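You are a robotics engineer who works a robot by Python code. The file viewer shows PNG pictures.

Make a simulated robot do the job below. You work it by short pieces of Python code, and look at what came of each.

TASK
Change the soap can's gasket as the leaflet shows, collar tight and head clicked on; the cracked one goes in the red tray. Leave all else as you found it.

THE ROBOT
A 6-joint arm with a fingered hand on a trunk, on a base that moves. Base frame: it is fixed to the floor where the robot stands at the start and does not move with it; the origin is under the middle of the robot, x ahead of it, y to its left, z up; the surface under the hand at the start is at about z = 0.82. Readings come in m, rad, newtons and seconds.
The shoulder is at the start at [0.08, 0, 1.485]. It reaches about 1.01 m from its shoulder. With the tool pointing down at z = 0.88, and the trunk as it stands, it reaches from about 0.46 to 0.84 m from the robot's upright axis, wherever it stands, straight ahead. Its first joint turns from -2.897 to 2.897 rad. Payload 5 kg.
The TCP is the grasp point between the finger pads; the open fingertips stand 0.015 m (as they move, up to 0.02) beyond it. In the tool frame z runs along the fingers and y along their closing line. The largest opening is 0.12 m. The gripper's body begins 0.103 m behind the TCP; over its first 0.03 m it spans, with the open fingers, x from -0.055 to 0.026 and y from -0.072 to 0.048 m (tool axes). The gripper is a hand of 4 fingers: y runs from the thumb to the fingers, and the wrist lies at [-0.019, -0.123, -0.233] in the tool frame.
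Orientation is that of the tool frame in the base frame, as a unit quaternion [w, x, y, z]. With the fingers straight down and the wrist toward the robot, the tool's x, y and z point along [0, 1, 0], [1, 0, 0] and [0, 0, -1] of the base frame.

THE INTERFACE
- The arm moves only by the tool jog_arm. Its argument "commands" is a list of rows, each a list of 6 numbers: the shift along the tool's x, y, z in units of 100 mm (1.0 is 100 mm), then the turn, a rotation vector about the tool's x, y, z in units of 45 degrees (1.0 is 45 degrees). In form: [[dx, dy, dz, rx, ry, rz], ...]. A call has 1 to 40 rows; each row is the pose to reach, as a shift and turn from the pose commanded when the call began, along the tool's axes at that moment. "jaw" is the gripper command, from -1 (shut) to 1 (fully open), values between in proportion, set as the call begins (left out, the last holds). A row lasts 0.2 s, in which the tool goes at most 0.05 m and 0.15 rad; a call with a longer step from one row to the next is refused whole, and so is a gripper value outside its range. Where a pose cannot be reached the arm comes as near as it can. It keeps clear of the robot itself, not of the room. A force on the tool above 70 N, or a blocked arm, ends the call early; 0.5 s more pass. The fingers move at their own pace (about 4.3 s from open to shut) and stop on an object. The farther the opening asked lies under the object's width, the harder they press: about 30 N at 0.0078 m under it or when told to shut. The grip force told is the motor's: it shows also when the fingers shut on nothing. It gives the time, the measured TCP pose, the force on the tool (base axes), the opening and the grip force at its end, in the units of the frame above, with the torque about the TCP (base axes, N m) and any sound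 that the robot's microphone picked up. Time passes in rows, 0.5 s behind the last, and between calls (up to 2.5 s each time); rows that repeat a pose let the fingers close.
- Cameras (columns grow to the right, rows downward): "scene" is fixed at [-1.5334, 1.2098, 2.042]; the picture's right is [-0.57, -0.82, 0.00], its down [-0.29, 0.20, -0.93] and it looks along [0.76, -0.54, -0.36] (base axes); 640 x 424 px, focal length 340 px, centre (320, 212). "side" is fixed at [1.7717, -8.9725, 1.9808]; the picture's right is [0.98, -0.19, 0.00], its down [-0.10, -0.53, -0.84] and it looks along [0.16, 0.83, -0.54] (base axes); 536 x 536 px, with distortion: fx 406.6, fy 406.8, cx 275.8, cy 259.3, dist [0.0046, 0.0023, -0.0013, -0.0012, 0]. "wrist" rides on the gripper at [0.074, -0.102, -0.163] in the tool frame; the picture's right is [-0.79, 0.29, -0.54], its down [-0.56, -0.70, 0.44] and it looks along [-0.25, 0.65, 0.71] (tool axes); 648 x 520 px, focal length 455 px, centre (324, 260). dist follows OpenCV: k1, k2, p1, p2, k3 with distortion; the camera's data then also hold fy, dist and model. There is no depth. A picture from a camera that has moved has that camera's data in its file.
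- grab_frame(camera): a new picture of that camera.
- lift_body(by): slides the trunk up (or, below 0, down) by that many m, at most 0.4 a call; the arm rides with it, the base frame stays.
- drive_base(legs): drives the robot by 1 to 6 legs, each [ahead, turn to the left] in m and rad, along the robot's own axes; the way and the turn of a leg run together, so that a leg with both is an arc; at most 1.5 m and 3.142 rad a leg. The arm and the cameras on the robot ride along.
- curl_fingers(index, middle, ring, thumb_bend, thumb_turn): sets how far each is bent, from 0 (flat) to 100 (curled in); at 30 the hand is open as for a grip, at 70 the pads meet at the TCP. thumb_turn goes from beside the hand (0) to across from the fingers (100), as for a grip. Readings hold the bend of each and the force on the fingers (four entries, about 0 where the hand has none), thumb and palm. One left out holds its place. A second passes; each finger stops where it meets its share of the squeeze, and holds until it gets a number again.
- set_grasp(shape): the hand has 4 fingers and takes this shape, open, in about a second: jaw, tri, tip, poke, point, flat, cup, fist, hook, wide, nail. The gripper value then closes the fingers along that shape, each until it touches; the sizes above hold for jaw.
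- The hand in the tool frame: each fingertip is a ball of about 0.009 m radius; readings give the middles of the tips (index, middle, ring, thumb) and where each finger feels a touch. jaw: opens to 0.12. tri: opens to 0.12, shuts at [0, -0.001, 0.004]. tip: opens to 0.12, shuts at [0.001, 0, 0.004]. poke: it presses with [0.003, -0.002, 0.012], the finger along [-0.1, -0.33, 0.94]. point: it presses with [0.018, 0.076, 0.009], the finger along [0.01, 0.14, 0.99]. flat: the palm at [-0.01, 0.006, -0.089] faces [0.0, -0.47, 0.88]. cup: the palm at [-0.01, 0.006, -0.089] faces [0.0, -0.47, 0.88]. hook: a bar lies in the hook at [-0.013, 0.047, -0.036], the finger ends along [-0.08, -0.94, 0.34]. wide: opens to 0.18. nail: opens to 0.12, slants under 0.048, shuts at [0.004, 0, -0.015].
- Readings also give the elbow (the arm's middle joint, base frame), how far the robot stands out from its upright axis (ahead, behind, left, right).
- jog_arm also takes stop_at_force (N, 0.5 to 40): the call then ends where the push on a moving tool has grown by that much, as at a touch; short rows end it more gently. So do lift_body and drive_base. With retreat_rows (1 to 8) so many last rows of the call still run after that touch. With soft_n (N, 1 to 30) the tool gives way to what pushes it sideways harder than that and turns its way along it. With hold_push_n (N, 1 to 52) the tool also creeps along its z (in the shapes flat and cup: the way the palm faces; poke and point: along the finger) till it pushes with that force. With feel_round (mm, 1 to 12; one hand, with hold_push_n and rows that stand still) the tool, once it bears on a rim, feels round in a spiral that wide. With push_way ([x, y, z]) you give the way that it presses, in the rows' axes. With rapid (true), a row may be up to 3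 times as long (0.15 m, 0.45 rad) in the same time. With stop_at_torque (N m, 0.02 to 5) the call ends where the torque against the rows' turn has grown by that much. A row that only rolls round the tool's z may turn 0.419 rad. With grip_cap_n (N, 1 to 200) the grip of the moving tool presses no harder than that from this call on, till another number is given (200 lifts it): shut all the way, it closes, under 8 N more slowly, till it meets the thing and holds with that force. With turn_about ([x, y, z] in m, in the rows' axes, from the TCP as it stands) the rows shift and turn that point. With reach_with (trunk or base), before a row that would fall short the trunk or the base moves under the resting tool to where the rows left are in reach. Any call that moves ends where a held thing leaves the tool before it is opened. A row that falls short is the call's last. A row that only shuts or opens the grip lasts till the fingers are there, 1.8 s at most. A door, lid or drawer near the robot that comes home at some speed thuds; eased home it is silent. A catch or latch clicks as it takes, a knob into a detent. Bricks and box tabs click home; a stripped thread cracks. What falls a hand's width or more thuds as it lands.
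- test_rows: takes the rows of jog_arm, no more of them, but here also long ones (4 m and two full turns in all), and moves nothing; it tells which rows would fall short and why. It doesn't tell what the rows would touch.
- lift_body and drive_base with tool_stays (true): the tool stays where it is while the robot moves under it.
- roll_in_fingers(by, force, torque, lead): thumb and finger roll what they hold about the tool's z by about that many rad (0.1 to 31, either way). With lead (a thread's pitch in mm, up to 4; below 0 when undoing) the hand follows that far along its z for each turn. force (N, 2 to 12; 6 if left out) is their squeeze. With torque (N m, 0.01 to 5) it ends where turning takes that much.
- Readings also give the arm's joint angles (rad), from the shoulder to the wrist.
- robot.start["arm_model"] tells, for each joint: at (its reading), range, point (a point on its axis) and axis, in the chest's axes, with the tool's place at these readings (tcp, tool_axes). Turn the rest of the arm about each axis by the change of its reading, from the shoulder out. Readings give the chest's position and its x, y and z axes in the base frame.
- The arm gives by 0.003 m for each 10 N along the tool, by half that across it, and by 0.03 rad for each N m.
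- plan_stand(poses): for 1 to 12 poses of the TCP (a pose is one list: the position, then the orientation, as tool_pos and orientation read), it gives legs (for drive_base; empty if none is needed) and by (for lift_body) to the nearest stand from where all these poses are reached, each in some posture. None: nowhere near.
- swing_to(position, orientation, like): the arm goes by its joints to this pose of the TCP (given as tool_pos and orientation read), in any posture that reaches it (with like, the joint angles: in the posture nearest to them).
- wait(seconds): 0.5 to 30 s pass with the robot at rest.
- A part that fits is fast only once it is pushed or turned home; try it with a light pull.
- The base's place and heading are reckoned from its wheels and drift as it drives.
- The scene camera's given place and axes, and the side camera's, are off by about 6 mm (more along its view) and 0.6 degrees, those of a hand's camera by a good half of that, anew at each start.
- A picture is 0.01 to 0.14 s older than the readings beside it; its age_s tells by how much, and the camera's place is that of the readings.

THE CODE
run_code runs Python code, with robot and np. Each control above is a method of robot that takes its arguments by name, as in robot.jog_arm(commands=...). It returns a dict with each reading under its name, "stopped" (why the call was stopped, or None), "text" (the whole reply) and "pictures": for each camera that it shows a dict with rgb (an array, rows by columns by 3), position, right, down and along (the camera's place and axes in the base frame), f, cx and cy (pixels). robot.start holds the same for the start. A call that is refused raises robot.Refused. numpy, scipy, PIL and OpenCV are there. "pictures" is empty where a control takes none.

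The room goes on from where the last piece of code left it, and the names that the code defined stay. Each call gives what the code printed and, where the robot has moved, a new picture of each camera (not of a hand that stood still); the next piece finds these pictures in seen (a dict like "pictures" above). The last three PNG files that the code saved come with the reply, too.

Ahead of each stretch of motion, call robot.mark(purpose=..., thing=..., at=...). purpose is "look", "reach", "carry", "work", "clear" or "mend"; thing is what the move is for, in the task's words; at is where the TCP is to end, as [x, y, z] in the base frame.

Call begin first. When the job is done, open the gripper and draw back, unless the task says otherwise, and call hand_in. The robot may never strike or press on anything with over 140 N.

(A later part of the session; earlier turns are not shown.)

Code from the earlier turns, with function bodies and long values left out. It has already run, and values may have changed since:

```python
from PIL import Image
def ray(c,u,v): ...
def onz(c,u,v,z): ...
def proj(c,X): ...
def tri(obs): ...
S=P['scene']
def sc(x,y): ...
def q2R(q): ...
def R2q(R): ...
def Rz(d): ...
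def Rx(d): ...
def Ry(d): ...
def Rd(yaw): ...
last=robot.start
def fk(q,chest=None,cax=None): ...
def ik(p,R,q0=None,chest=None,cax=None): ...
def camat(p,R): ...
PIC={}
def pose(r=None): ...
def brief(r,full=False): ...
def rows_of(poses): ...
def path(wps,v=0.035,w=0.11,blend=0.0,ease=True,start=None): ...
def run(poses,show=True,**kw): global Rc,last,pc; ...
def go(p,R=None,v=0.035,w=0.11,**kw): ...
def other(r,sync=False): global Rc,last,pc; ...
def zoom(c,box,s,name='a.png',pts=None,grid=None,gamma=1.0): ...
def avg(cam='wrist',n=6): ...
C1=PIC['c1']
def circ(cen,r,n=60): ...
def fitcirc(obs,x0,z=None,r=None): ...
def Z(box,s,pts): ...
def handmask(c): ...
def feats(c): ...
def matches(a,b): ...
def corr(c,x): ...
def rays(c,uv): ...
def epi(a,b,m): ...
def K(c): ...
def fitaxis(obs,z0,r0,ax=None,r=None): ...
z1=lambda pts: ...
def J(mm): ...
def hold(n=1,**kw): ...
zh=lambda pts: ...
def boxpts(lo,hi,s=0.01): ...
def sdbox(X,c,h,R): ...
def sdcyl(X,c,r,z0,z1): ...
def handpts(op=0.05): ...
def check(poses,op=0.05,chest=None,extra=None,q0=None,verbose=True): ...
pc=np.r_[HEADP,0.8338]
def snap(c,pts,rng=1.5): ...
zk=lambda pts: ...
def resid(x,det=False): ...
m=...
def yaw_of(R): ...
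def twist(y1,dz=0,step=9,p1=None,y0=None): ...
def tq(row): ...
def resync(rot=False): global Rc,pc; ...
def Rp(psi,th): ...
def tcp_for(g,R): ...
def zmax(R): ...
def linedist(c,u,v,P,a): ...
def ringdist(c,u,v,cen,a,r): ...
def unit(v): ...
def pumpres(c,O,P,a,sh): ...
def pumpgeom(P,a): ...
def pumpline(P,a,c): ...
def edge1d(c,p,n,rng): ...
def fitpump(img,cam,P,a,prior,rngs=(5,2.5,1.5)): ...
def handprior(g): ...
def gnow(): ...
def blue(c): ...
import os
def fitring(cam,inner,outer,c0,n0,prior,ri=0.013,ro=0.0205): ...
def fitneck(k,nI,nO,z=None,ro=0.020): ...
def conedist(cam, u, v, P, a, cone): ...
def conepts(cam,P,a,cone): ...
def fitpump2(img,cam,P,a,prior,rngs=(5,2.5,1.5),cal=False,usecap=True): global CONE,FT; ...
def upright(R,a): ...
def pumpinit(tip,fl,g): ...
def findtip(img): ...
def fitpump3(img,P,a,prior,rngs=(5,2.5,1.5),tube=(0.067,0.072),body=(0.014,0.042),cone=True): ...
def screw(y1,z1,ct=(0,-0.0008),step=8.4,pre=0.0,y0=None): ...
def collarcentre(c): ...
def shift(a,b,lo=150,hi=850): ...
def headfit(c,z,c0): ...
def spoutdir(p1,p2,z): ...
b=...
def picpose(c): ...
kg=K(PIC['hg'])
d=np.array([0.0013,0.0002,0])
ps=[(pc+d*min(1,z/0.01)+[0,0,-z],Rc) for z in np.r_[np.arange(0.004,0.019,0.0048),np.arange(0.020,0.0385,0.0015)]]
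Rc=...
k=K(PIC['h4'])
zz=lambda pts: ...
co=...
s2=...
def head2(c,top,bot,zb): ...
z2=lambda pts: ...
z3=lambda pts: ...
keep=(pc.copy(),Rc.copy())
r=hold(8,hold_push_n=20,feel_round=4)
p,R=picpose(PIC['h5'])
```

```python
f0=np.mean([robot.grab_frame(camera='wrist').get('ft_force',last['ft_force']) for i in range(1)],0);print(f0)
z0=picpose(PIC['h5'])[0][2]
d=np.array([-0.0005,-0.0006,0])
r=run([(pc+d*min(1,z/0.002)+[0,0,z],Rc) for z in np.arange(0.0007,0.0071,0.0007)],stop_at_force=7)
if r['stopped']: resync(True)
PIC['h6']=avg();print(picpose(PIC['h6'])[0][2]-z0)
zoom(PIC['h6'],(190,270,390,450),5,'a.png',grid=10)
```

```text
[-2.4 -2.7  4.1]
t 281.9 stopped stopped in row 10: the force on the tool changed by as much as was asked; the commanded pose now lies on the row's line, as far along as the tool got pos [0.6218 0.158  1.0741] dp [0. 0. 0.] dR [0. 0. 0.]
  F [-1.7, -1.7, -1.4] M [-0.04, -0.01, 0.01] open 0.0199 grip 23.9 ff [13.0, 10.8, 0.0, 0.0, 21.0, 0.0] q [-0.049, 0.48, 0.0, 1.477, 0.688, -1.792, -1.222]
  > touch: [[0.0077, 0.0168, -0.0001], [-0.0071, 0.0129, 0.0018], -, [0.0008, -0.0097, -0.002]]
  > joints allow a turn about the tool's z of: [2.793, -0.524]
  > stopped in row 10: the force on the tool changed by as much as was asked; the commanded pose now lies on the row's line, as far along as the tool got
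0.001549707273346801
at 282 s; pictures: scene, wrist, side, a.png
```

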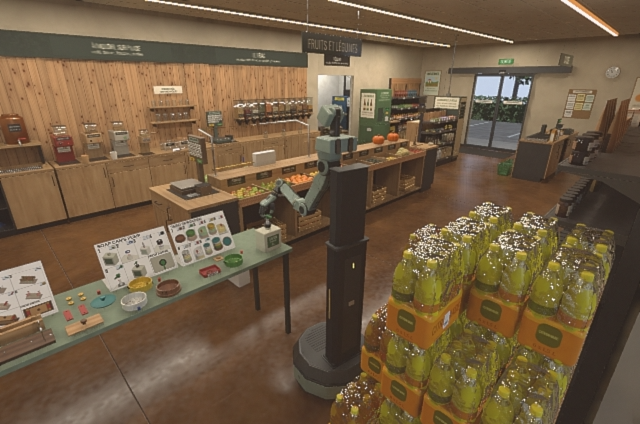

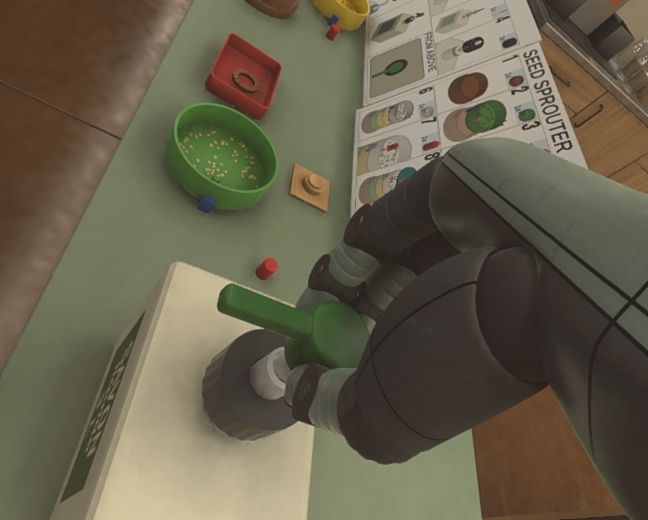

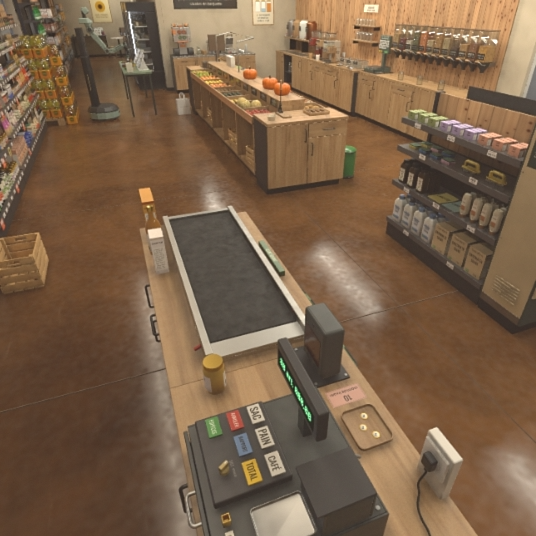

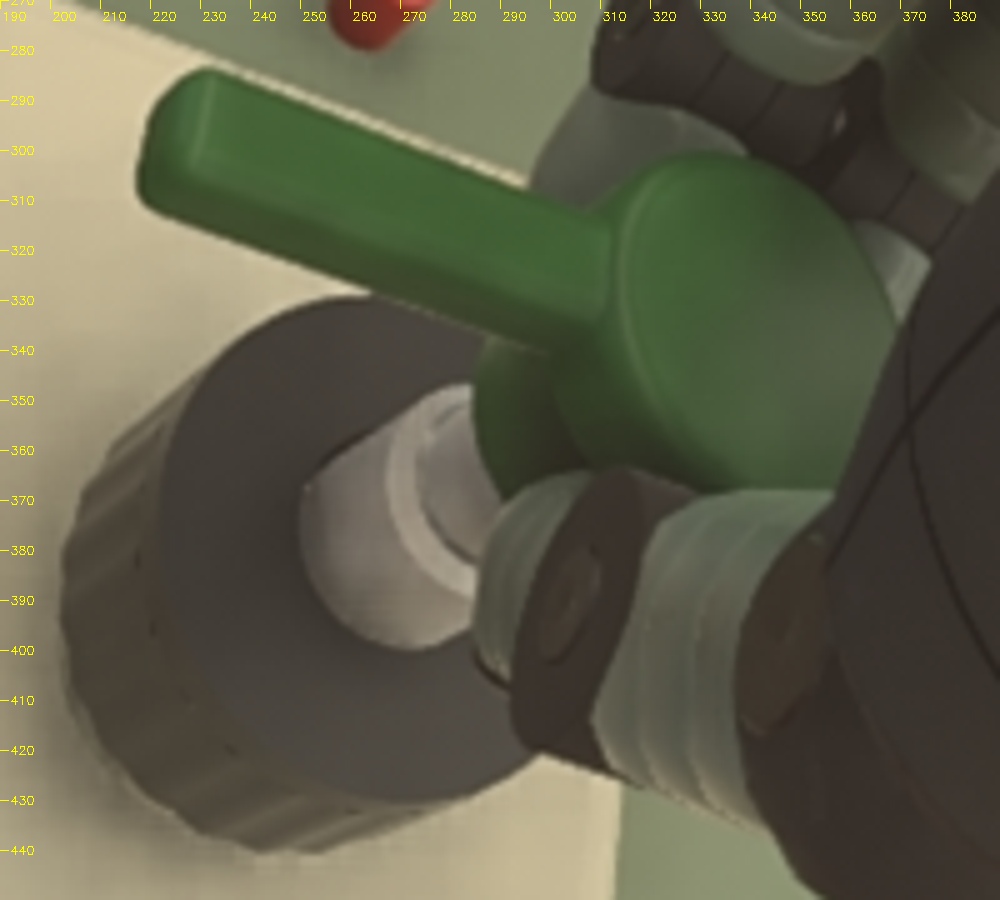

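```python
robot.mark(purpose='clear',thing="the soap can's head",at=[0.57,0.17,1.19])
r=run([(pc+[-0.0005,-0.0005,0],Rc)]*4,jaw=J(60))
ps=path([(np.r_[pc[:2],1.125],Rc)],v=0.015,ease=False)
ps+=path([([0.57,0.17,1.19],Rd(25))],start=ps[-1])
r=run(ps,jaw=1.0,grip_cap_n=200);PIC['end']=avg();ke=K(PIC['end'])
zoom(ke,(190,330,330,460),5,'t1.png');zoom(C1,(190,330,330,460),5,'t2.png')
im=np.hstack([np.array(Image.open(f)) for f in('t2.png','t1.png')]);os.remove('t1.png');os.remove('t2.png');Image.fromarray(im).save('a.png')
se=avg('scene');box=(80,205,310,330)
Image.fromarray(np.vstack([np.array(Image.fromarray(np.asarray(x).astype(np.uint8)).crop(box).resize((1150,625),Image.LANCZOS)) for x in (m if False else S['rgb'],se['rgb'])])).save('b.png')
```

```text
t 284.2 stopped None pos [0.6219 0.1583 1.0742] dp [-0.1     0.2375 -0.3   ] dR [-0.02 -0.16 -0.04]
  F [-0.1, 0.4, -0.8] M [0.06, -0.02, 0.0] open 0.0599 grip 0.0 ff [0.1, 0.0, 0.0, 0.0, 0.0, 0.1] q [-0.049, 0.48, 0.0, 1.475, 0.688, -1.792, -1.22]
  > mean force: [-0.19, 0.04, 0.09]
  > joints allow a turn about the tool's z of: [2.793, -0.524]
t 287.9 stopped None pos [0.5704 0.1696 1.1908] dp [ 0.4 -0.4  0.8] dR [-0.06 -0.1  -0.25]
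  F [0.0, 0.4, 0.2] M [0.0, 0.02, 0.03] open 0.1187 grip 0.0 ff [0.0, 0.1, 0.0, 0.0, 0.0, 0.0] q [-0.255, 0.307, 0.0, 2.175, 0.112, -1.841, -0.113]
  > joints allow a turn about the tool's z of: [0.873, -0.873]
at 288 s; pictures: scene, wrist, side, a.png, b.png
```

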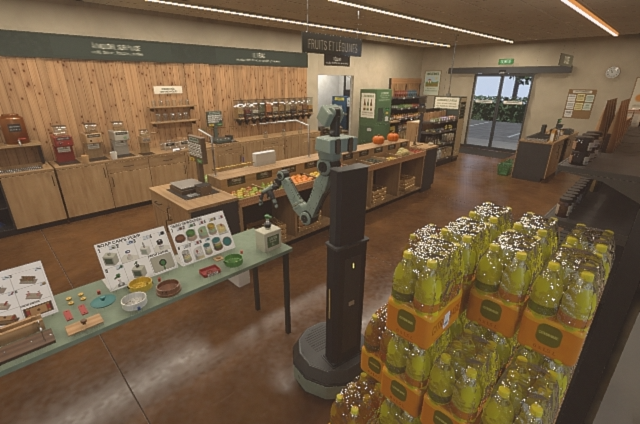

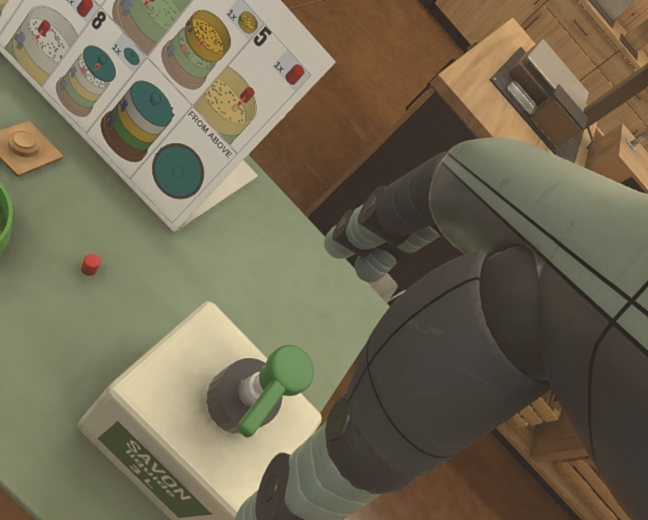

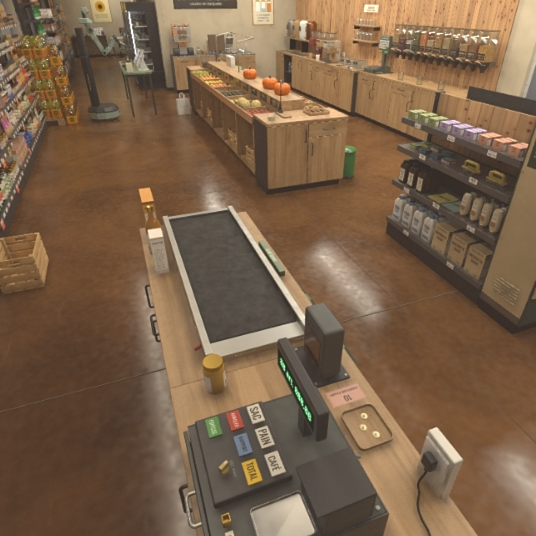

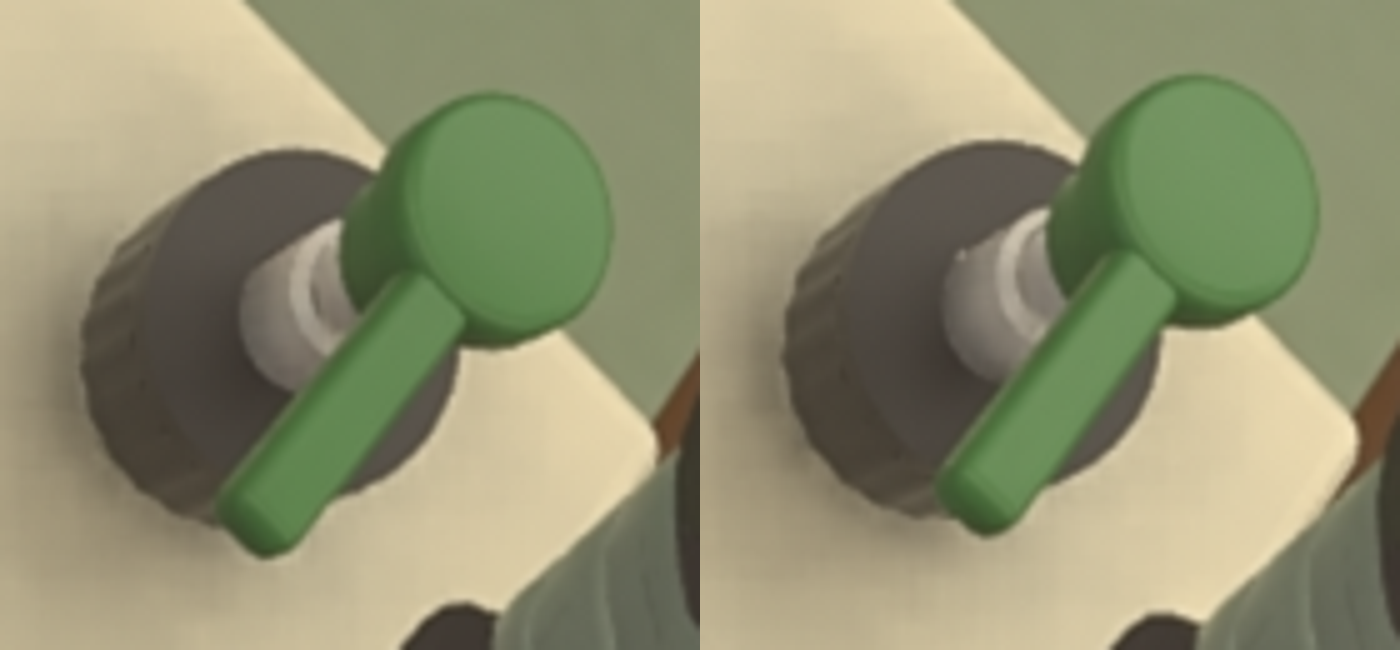

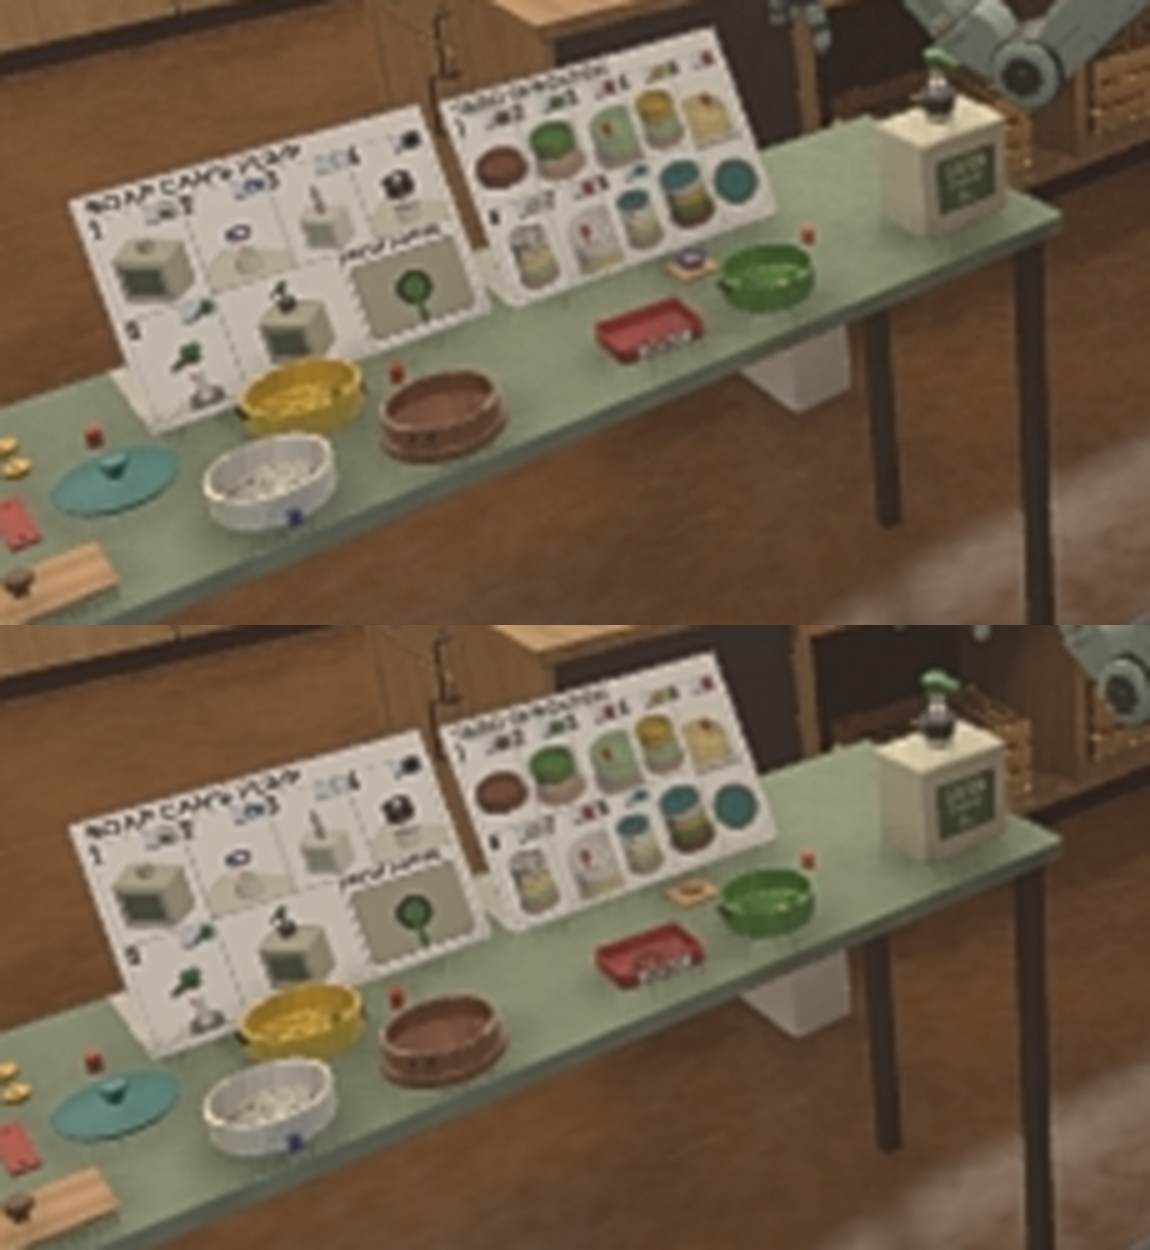

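Request:
hand_in()

```text
Handed in.
```

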